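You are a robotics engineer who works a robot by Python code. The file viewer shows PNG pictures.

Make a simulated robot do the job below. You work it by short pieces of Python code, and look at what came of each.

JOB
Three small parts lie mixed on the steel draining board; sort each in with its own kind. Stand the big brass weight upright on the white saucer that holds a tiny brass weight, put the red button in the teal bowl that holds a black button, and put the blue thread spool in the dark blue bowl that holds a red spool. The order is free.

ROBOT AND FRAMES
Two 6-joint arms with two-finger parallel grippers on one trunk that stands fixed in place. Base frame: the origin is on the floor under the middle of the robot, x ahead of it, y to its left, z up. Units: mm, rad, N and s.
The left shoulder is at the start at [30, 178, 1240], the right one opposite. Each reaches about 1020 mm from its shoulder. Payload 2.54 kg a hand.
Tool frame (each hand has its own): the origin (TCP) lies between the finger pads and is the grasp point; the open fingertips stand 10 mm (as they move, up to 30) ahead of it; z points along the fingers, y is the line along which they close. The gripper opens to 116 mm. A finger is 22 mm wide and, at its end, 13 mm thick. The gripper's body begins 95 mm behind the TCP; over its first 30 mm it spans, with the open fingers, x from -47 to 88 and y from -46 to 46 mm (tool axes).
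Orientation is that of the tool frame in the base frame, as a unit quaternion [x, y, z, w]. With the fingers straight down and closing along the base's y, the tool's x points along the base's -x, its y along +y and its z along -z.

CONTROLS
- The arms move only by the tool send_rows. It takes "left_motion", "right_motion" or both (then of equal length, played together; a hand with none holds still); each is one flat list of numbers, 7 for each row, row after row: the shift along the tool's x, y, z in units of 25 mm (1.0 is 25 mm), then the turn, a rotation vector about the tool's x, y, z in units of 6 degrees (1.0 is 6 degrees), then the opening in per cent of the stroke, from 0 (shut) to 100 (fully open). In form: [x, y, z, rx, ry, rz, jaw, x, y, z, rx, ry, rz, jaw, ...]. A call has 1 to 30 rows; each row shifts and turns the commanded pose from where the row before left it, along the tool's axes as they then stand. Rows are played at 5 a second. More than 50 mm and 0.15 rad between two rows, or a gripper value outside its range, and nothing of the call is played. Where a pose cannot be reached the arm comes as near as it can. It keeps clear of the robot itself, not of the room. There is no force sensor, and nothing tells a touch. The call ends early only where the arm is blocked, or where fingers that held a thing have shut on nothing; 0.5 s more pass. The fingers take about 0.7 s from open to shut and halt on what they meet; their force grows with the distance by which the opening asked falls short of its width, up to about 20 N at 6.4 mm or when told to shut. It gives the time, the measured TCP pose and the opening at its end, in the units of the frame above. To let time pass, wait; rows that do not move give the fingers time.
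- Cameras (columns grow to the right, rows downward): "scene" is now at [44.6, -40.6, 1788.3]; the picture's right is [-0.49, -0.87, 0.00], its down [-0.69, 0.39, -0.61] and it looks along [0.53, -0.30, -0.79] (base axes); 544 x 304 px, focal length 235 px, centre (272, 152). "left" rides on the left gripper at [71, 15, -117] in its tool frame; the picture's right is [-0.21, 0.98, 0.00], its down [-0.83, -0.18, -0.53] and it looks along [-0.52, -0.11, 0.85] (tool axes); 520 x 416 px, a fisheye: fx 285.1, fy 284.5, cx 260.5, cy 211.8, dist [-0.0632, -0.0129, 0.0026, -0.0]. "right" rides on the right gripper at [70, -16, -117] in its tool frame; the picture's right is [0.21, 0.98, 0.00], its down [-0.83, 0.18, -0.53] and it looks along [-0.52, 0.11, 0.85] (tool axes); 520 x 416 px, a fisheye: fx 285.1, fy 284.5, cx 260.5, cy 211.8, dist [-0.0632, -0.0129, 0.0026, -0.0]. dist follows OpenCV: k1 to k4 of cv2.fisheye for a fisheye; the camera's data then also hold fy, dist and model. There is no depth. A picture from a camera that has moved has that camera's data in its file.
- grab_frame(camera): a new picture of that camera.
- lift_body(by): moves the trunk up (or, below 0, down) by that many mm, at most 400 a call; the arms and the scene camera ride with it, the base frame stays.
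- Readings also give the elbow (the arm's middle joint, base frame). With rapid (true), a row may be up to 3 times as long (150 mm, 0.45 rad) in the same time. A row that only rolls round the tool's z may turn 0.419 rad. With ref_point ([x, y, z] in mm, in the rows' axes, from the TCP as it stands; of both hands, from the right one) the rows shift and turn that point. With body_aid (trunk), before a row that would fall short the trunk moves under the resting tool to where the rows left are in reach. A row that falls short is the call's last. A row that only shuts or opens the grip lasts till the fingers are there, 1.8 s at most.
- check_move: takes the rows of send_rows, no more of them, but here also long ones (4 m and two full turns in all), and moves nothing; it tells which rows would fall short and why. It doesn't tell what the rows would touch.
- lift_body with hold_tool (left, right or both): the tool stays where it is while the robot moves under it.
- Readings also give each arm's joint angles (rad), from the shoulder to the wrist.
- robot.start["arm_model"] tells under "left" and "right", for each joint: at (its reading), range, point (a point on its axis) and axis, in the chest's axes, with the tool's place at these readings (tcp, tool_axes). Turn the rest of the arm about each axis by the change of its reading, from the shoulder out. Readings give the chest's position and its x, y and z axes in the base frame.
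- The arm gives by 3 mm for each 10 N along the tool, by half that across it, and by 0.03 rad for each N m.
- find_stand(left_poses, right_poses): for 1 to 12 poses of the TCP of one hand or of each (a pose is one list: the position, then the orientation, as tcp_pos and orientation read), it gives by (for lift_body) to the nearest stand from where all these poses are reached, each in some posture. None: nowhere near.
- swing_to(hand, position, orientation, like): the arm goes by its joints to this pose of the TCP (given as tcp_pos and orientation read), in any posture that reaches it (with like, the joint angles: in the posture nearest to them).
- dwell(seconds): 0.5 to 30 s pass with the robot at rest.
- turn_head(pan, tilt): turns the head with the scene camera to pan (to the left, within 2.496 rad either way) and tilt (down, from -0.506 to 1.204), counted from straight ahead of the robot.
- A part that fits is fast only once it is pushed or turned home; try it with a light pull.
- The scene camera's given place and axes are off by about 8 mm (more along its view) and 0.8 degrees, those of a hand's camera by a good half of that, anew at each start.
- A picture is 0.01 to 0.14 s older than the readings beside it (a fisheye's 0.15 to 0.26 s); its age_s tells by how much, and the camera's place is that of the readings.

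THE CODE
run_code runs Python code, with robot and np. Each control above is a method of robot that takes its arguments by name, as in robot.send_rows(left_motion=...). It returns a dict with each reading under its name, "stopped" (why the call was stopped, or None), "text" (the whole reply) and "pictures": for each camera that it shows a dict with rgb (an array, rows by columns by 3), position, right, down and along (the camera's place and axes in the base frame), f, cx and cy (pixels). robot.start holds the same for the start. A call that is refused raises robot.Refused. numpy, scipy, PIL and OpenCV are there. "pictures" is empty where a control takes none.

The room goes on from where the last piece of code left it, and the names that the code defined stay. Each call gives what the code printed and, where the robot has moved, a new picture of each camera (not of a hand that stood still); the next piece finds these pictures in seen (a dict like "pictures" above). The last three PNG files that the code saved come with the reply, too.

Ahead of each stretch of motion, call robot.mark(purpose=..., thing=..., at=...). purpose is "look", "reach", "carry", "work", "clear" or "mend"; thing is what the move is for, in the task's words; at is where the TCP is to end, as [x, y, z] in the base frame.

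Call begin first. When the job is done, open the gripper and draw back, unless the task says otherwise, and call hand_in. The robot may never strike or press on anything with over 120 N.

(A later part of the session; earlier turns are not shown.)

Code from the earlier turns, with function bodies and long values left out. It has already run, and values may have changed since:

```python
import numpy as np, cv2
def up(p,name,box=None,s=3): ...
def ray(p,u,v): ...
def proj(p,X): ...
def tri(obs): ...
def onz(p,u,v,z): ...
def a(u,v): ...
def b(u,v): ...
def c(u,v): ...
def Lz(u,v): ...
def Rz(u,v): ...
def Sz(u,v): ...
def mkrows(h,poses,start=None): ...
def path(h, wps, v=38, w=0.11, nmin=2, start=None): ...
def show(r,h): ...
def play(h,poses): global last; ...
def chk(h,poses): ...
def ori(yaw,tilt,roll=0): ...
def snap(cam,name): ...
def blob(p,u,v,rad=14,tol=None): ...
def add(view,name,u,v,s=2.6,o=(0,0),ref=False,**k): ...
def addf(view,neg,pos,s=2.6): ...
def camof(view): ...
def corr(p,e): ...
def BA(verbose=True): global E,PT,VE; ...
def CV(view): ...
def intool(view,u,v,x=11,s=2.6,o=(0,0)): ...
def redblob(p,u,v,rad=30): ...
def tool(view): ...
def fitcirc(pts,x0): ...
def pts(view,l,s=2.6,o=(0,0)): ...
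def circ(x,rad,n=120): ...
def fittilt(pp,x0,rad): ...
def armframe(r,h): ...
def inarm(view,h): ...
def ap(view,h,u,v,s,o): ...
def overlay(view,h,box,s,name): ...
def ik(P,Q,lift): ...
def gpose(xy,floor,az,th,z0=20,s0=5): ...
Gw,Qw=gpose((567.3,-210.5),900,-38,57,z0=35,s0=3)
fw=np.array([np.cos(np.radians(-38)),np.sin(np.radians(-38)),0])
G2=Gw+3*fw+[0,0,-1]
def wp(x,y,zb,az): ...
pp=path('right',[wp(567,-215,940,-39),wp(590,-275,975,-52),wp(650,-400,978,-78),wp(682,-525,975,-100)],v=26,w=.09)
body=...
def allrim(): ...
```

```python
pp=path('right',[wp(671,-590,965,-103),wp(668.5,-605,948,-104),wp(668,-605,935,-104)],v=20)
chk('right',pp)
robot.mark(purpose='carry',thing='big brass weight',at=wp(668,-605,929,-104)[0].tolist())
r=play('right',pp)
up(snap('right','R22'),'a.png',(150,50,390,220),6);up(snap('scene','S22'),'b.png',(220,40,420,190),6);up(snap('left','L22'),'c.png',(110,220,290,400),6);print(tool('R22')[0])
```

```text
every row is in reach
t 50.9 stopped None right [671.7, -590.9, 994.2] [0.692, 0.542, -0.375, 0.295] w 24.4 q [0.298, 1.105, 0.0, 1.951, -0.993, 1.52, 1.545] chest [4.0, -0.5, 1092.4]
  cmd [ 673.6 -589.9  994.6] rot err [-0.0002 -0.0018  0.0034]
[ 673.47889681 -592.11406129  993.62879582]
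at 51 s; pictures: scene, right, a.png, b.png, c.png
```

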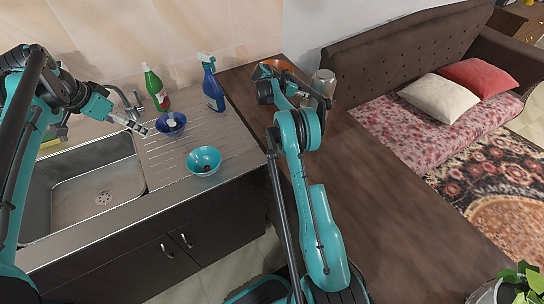

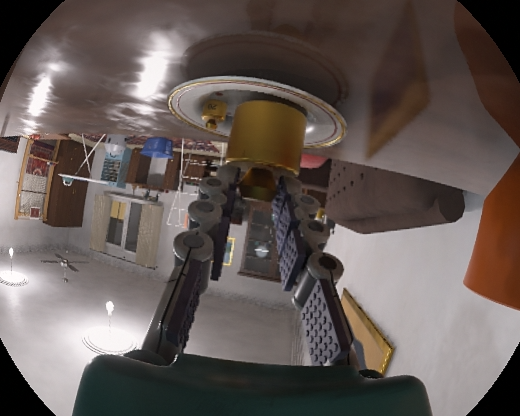

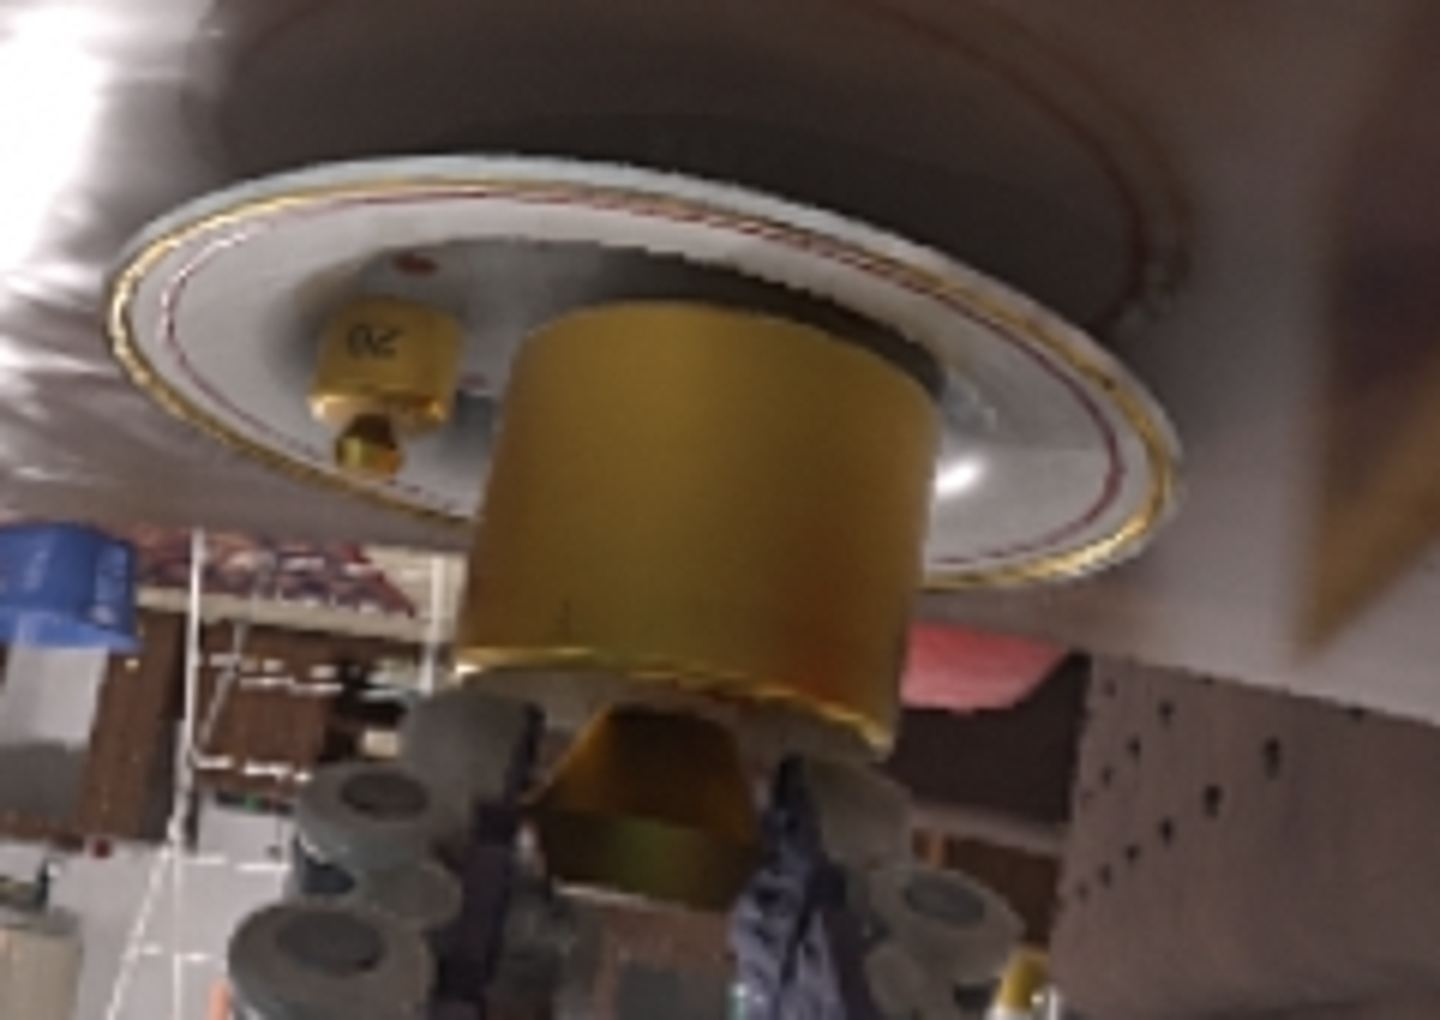

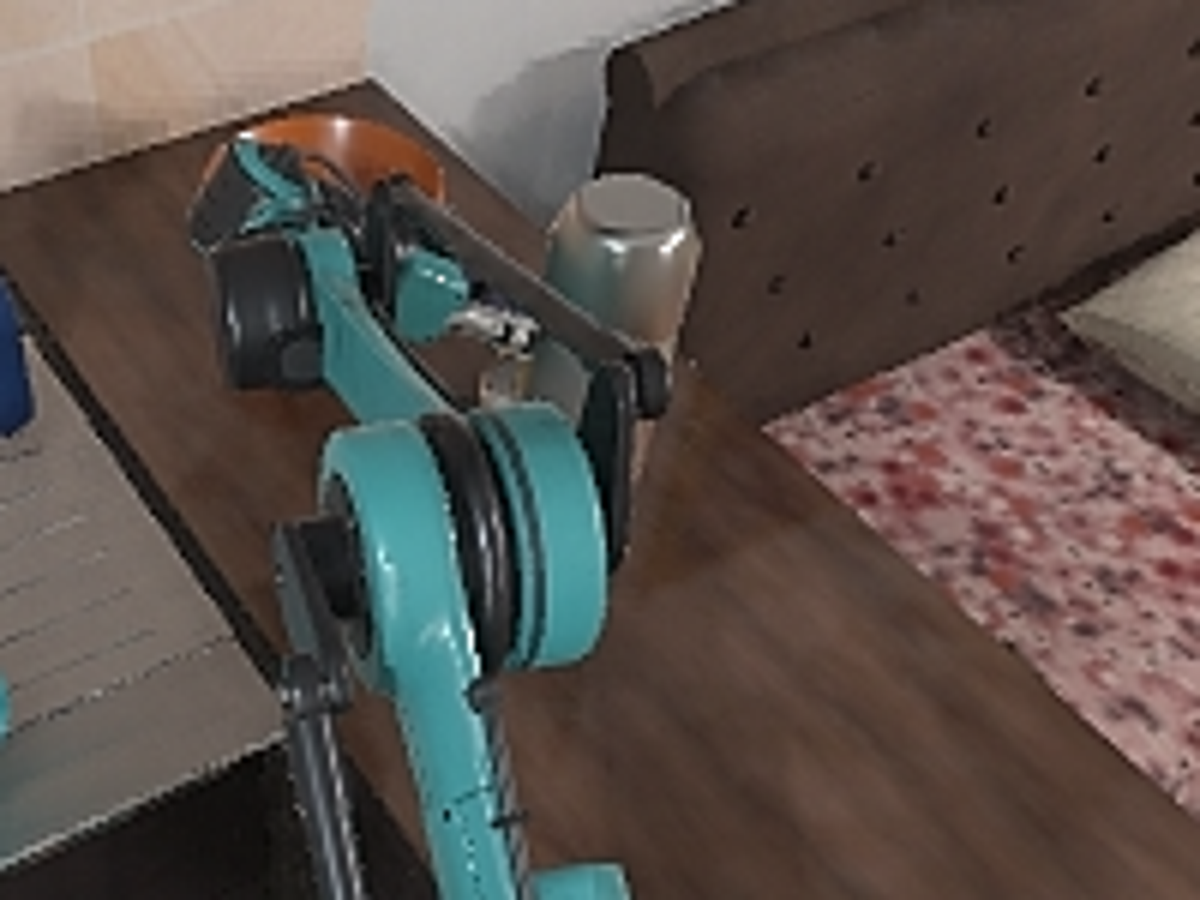

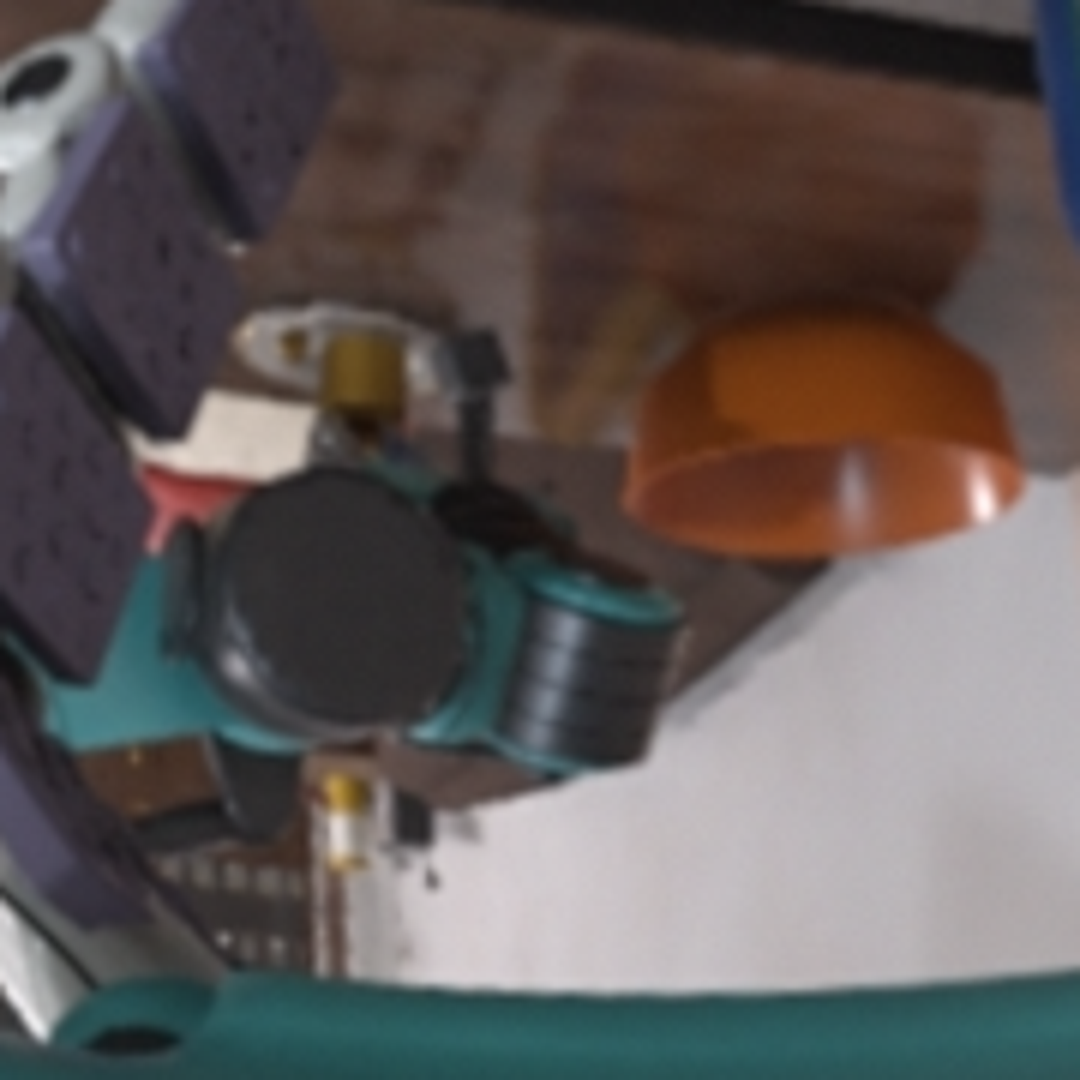

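```python
o6=(6,(150,50))
print('mark',tri(pts('R21',[(508,357)],5,(130,20))+pts('R22',[(416,264)],*o6)))
print('saucer',fitcirc(allrim()+pts('R22',[(100,315),(200,192),(470,152),(800,205),(1080,330),(1184,470),(1100,572),(930,592),(300,480),(150,405)],*o6),[659,-604,939,57]))
print('held',[onz(*q,934) for q in pts('R22',[(515,350),(680,300),(940,420)],*o6)])
for z in (927,930): print(z,'tiny',[onz(*q,z) for q in pts('R22',[(325,325),(395,298),(464,335)],*o6)])
r=play('right',path('right',[wp(667,-605,928,-104)],v=4))
up(snap('right','R23'),'a.png',(150,50,390,220),6);print(tool('R23')[0])
```

```text
mark (array([ 638. , -595.4,  926.9]), [0.2, 0.2])
saucer (array([ 660.6, -607.4,  937.8,   56.7]), array([ 0.8, -1.5,  0.4, -0. , -0.2,  0.5, -0.4, -0.6,  1. ,  0.9, -2.3,
       -0.2, -0.3, -1.2, -0.3, -0.1, -0.5, -0.3,  0.3, -0.9, -0.5,  0.1,
       -0.9, -0.2,  0.1, -0.3, -0.8, -1.2, -0.6, -0.7,  0.2, -0.3,  1.6,
       -0.3, -0.4,  0.3,  0.3,  1.7, -0.6, -0.2, -0.3, -0.9]))
held [array([ 649.1, -599.1,  934. ]), array([ 667.5, -582.7,  934. ]), array([ 691.4, -603.7,  934. ])]
927 tiny [array([ 622.7, -612.9,  927. ]), array([ 633.5, -603.9,  927. ]), array([ 639. , -613.1,  927. ])]
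930 tiny [array([ 625.7, -605.7,  930. ]), array([ 636.1, -597.1,  930. ]), array([ 641.4, -605.9,  930. ])]
t 52.0 stopped None right [672.7, -589.3, 991.4] [0.691, 0.541, -0.377, 0.298] w 24.4 q [0.297, 1.11, 0.0, 1.965, -1.002, 1.518, 1.546] chest [3.5, 0.2, 1092.5]
  cmd [ 672.6 -589.9  987.6] rot err [-0.0079 -0.0021  0.0042]
[ 672.33882703 -589.77365921  991.3919156 ]
at 52 s; pictures: scene, right, a.png
```

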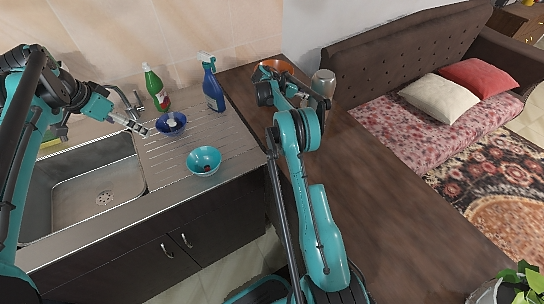

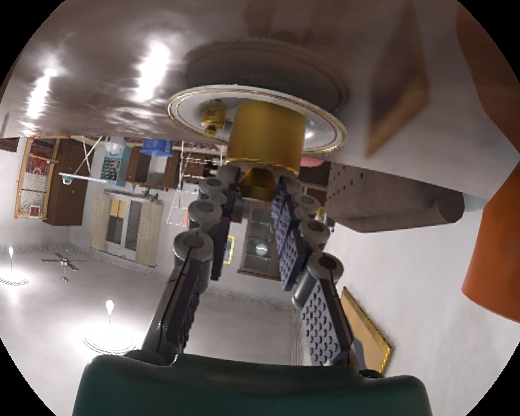

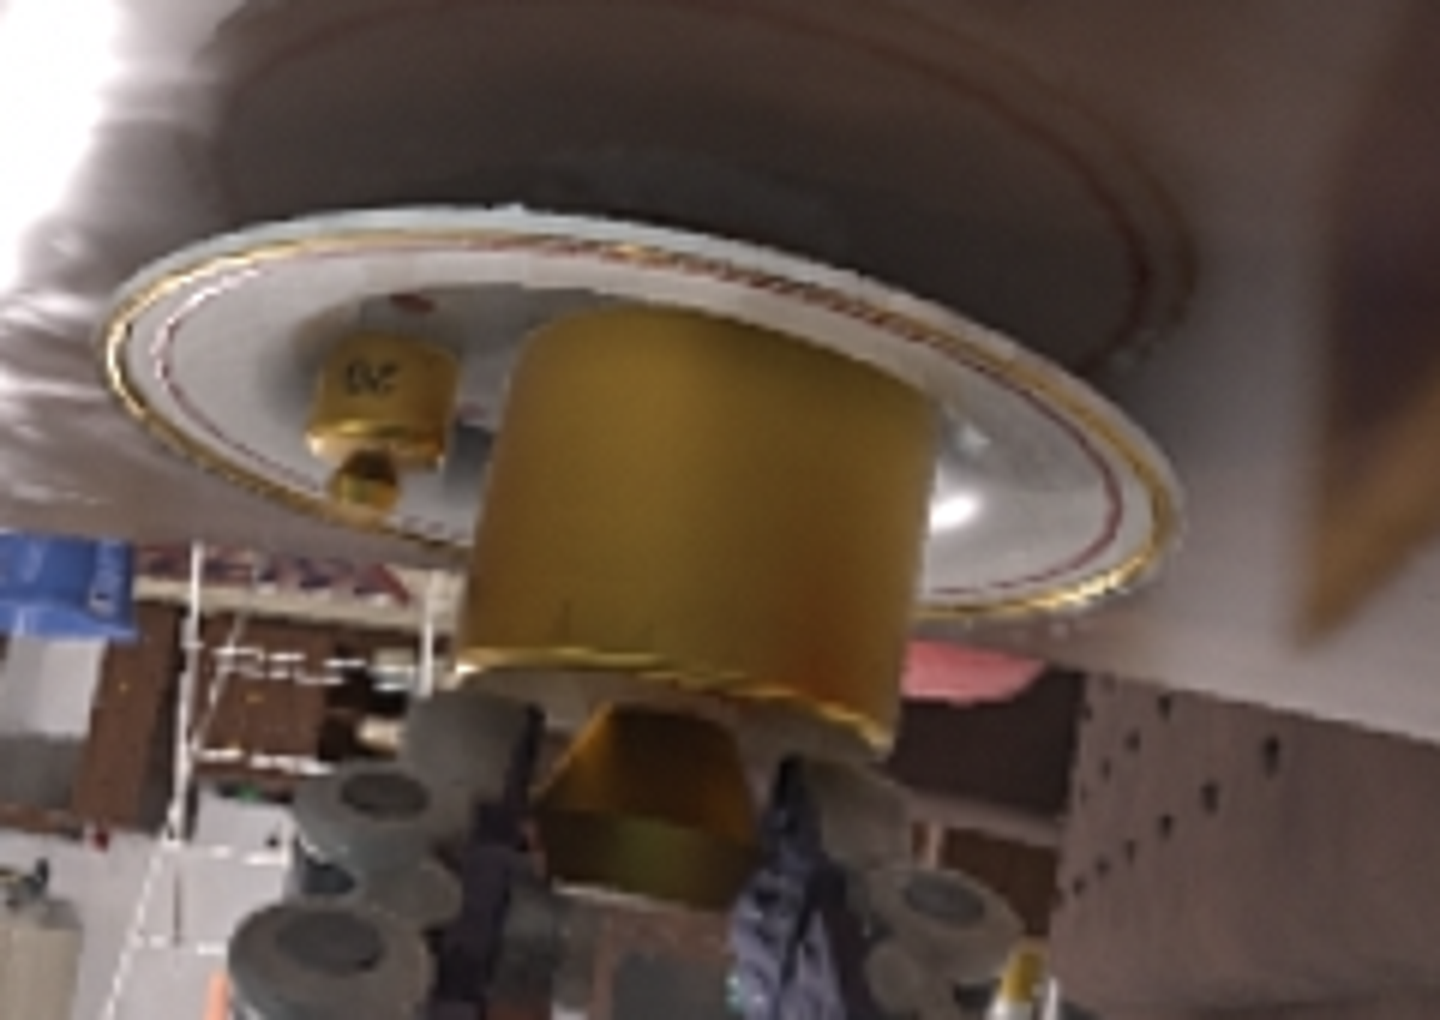

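```python
P,Q,_=wp(667,-605,932,-104)
end=wp(682,-505,1000,-104)[0]
robot.mark(purpose='clear',thing='big brass weight',at=end.tolist())
rel=[(P,Q,0),(P,Q,20),(P,Q,30),(P,Q,40)]
pp=rel+path('right',[(P-22*Q.apply([0,0,1])+[0,0,8],Q,48),(end,Q,70)],v=26,start=(P,Q,40))
chk('right',pp)
r=play('right',pp)
up(snap('right','R24'),'a.png',(150,10,390,180),6);up(snap('scene','S24'),'b.png',(130,40,370,200),5);up(snap('left','L24'),'c.png',(100,70,420,340),4)
```

```text
every row is in reach
t 55.1 stopped None right [686.1, -490.3, 1059.8] [0.692, 0.543, -0.374, 0.295] w 81.2 q [0.159, 0.991, 0.0, 1.85, -0.991, 1.637, 1.62] chest [3.6, 0.2, 1092.4]
  cmd [ 687.6 -489.9 1059.6] rot err [ 0.0016 -0.0026  0.0054]
at 55 s; pictures: scene, right, a.png, b.png, c.png
```

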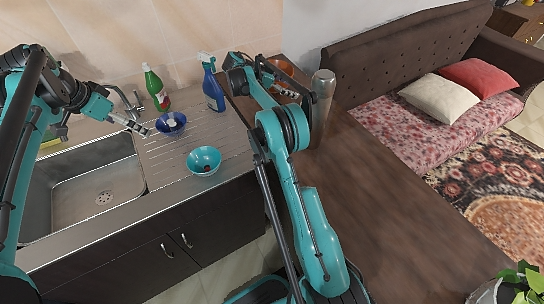

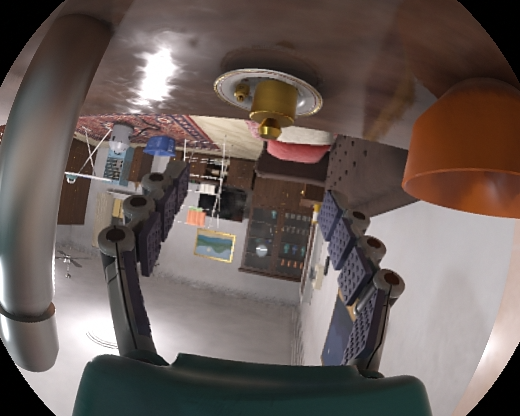

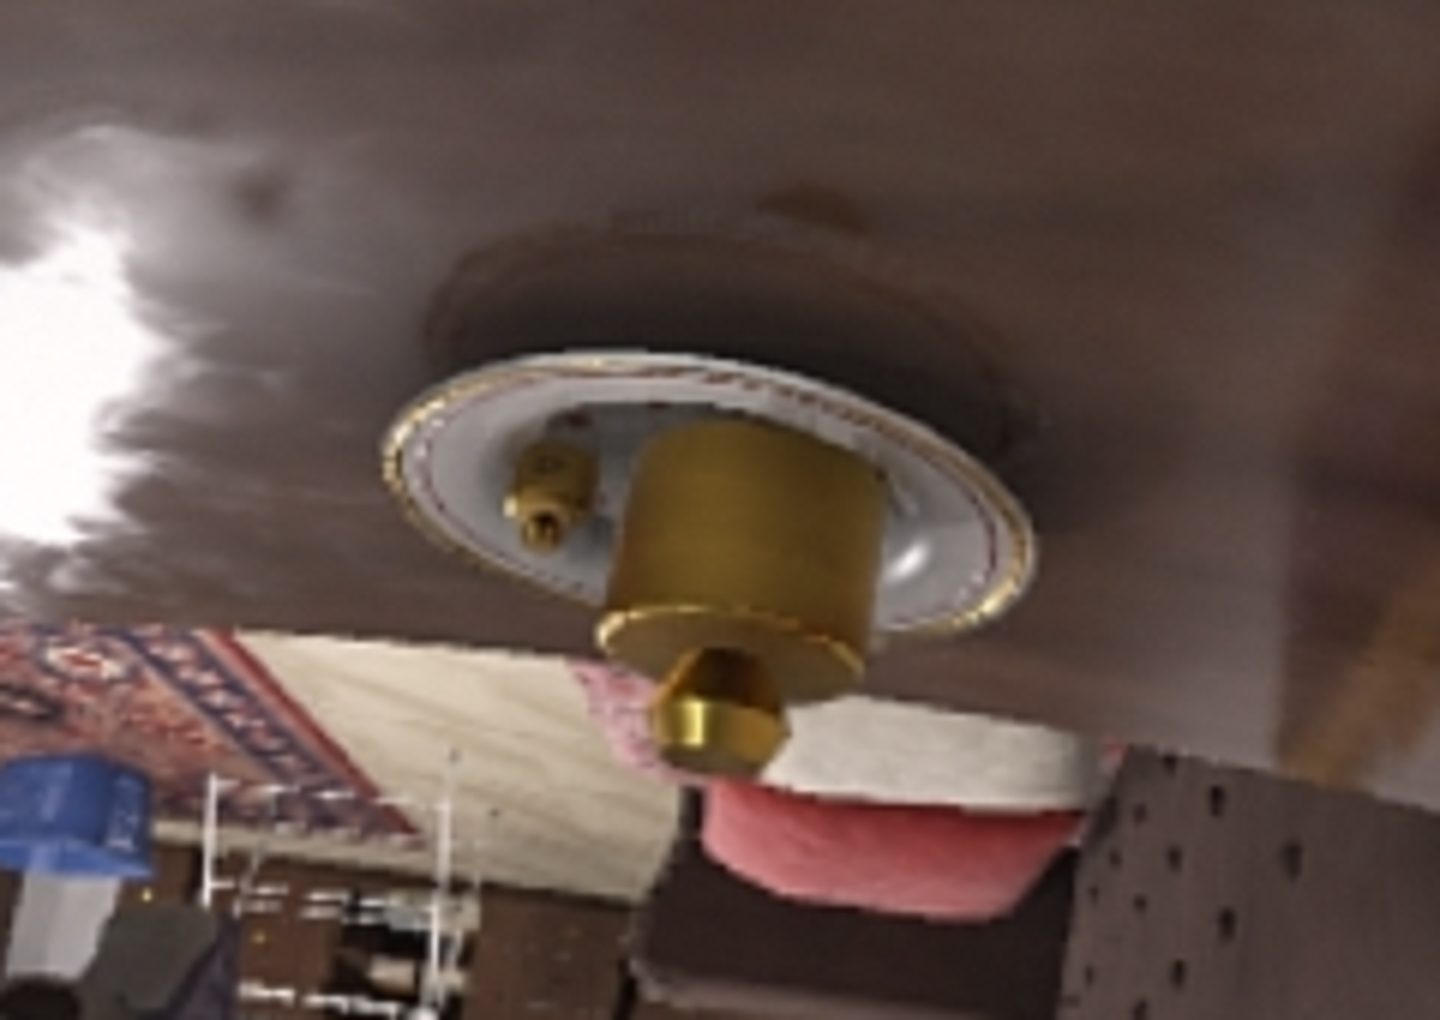

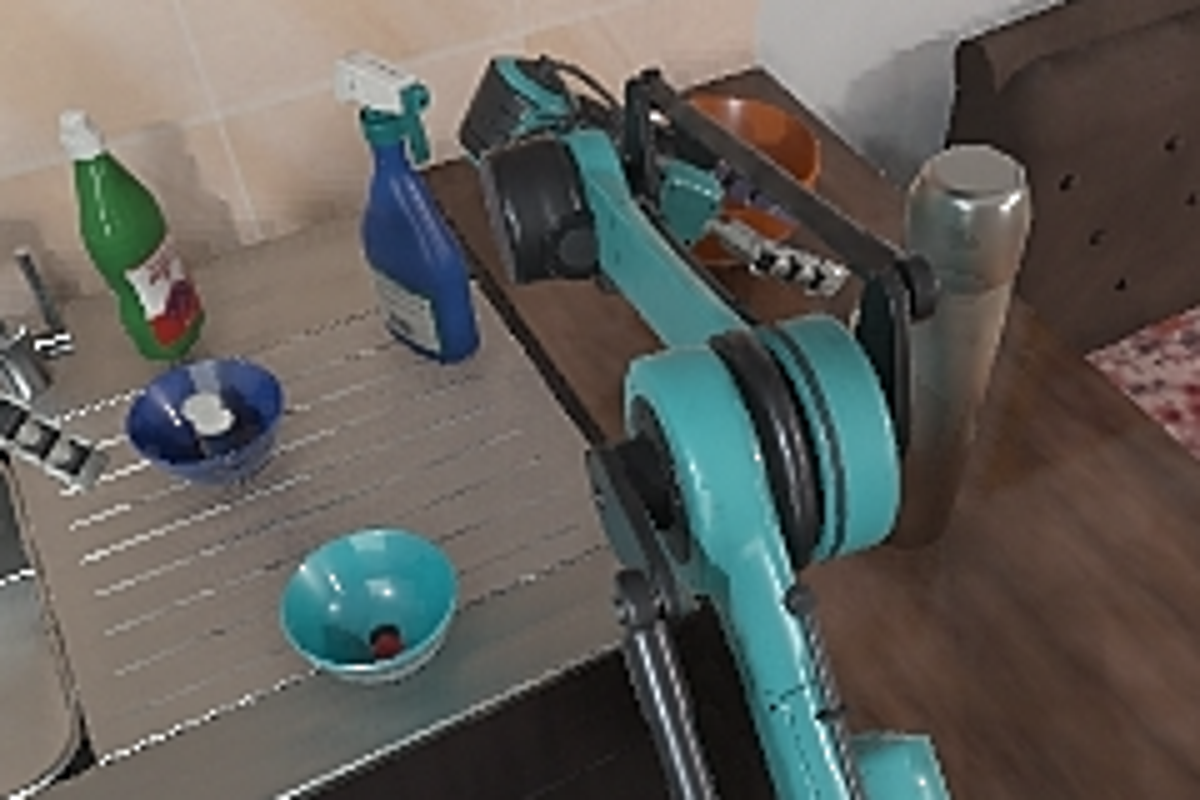

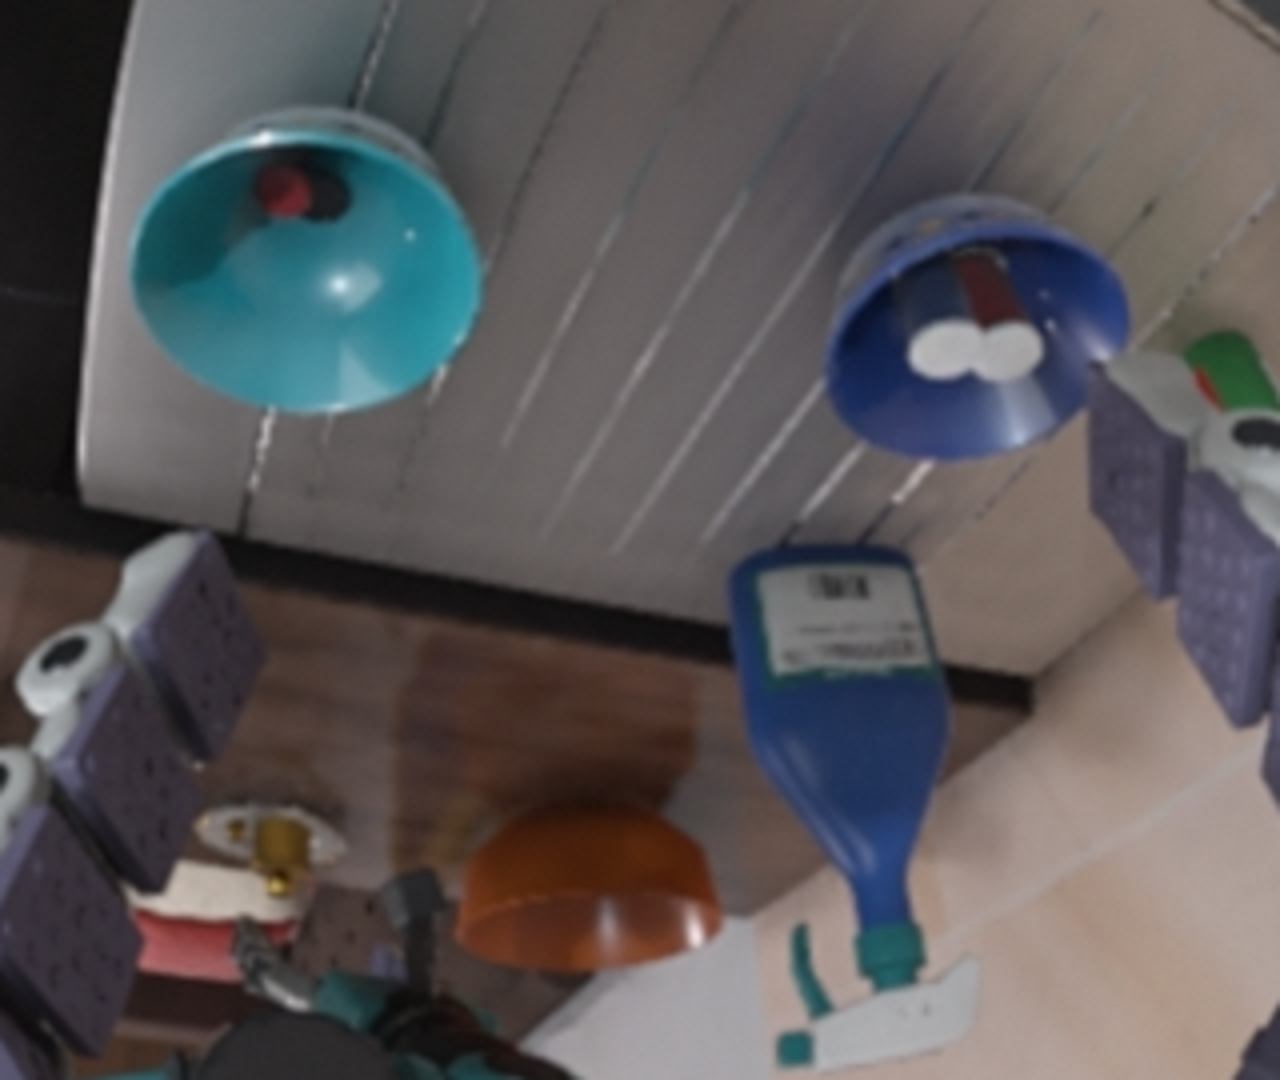

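Request:
hand_in()

```text
Handed in.
```

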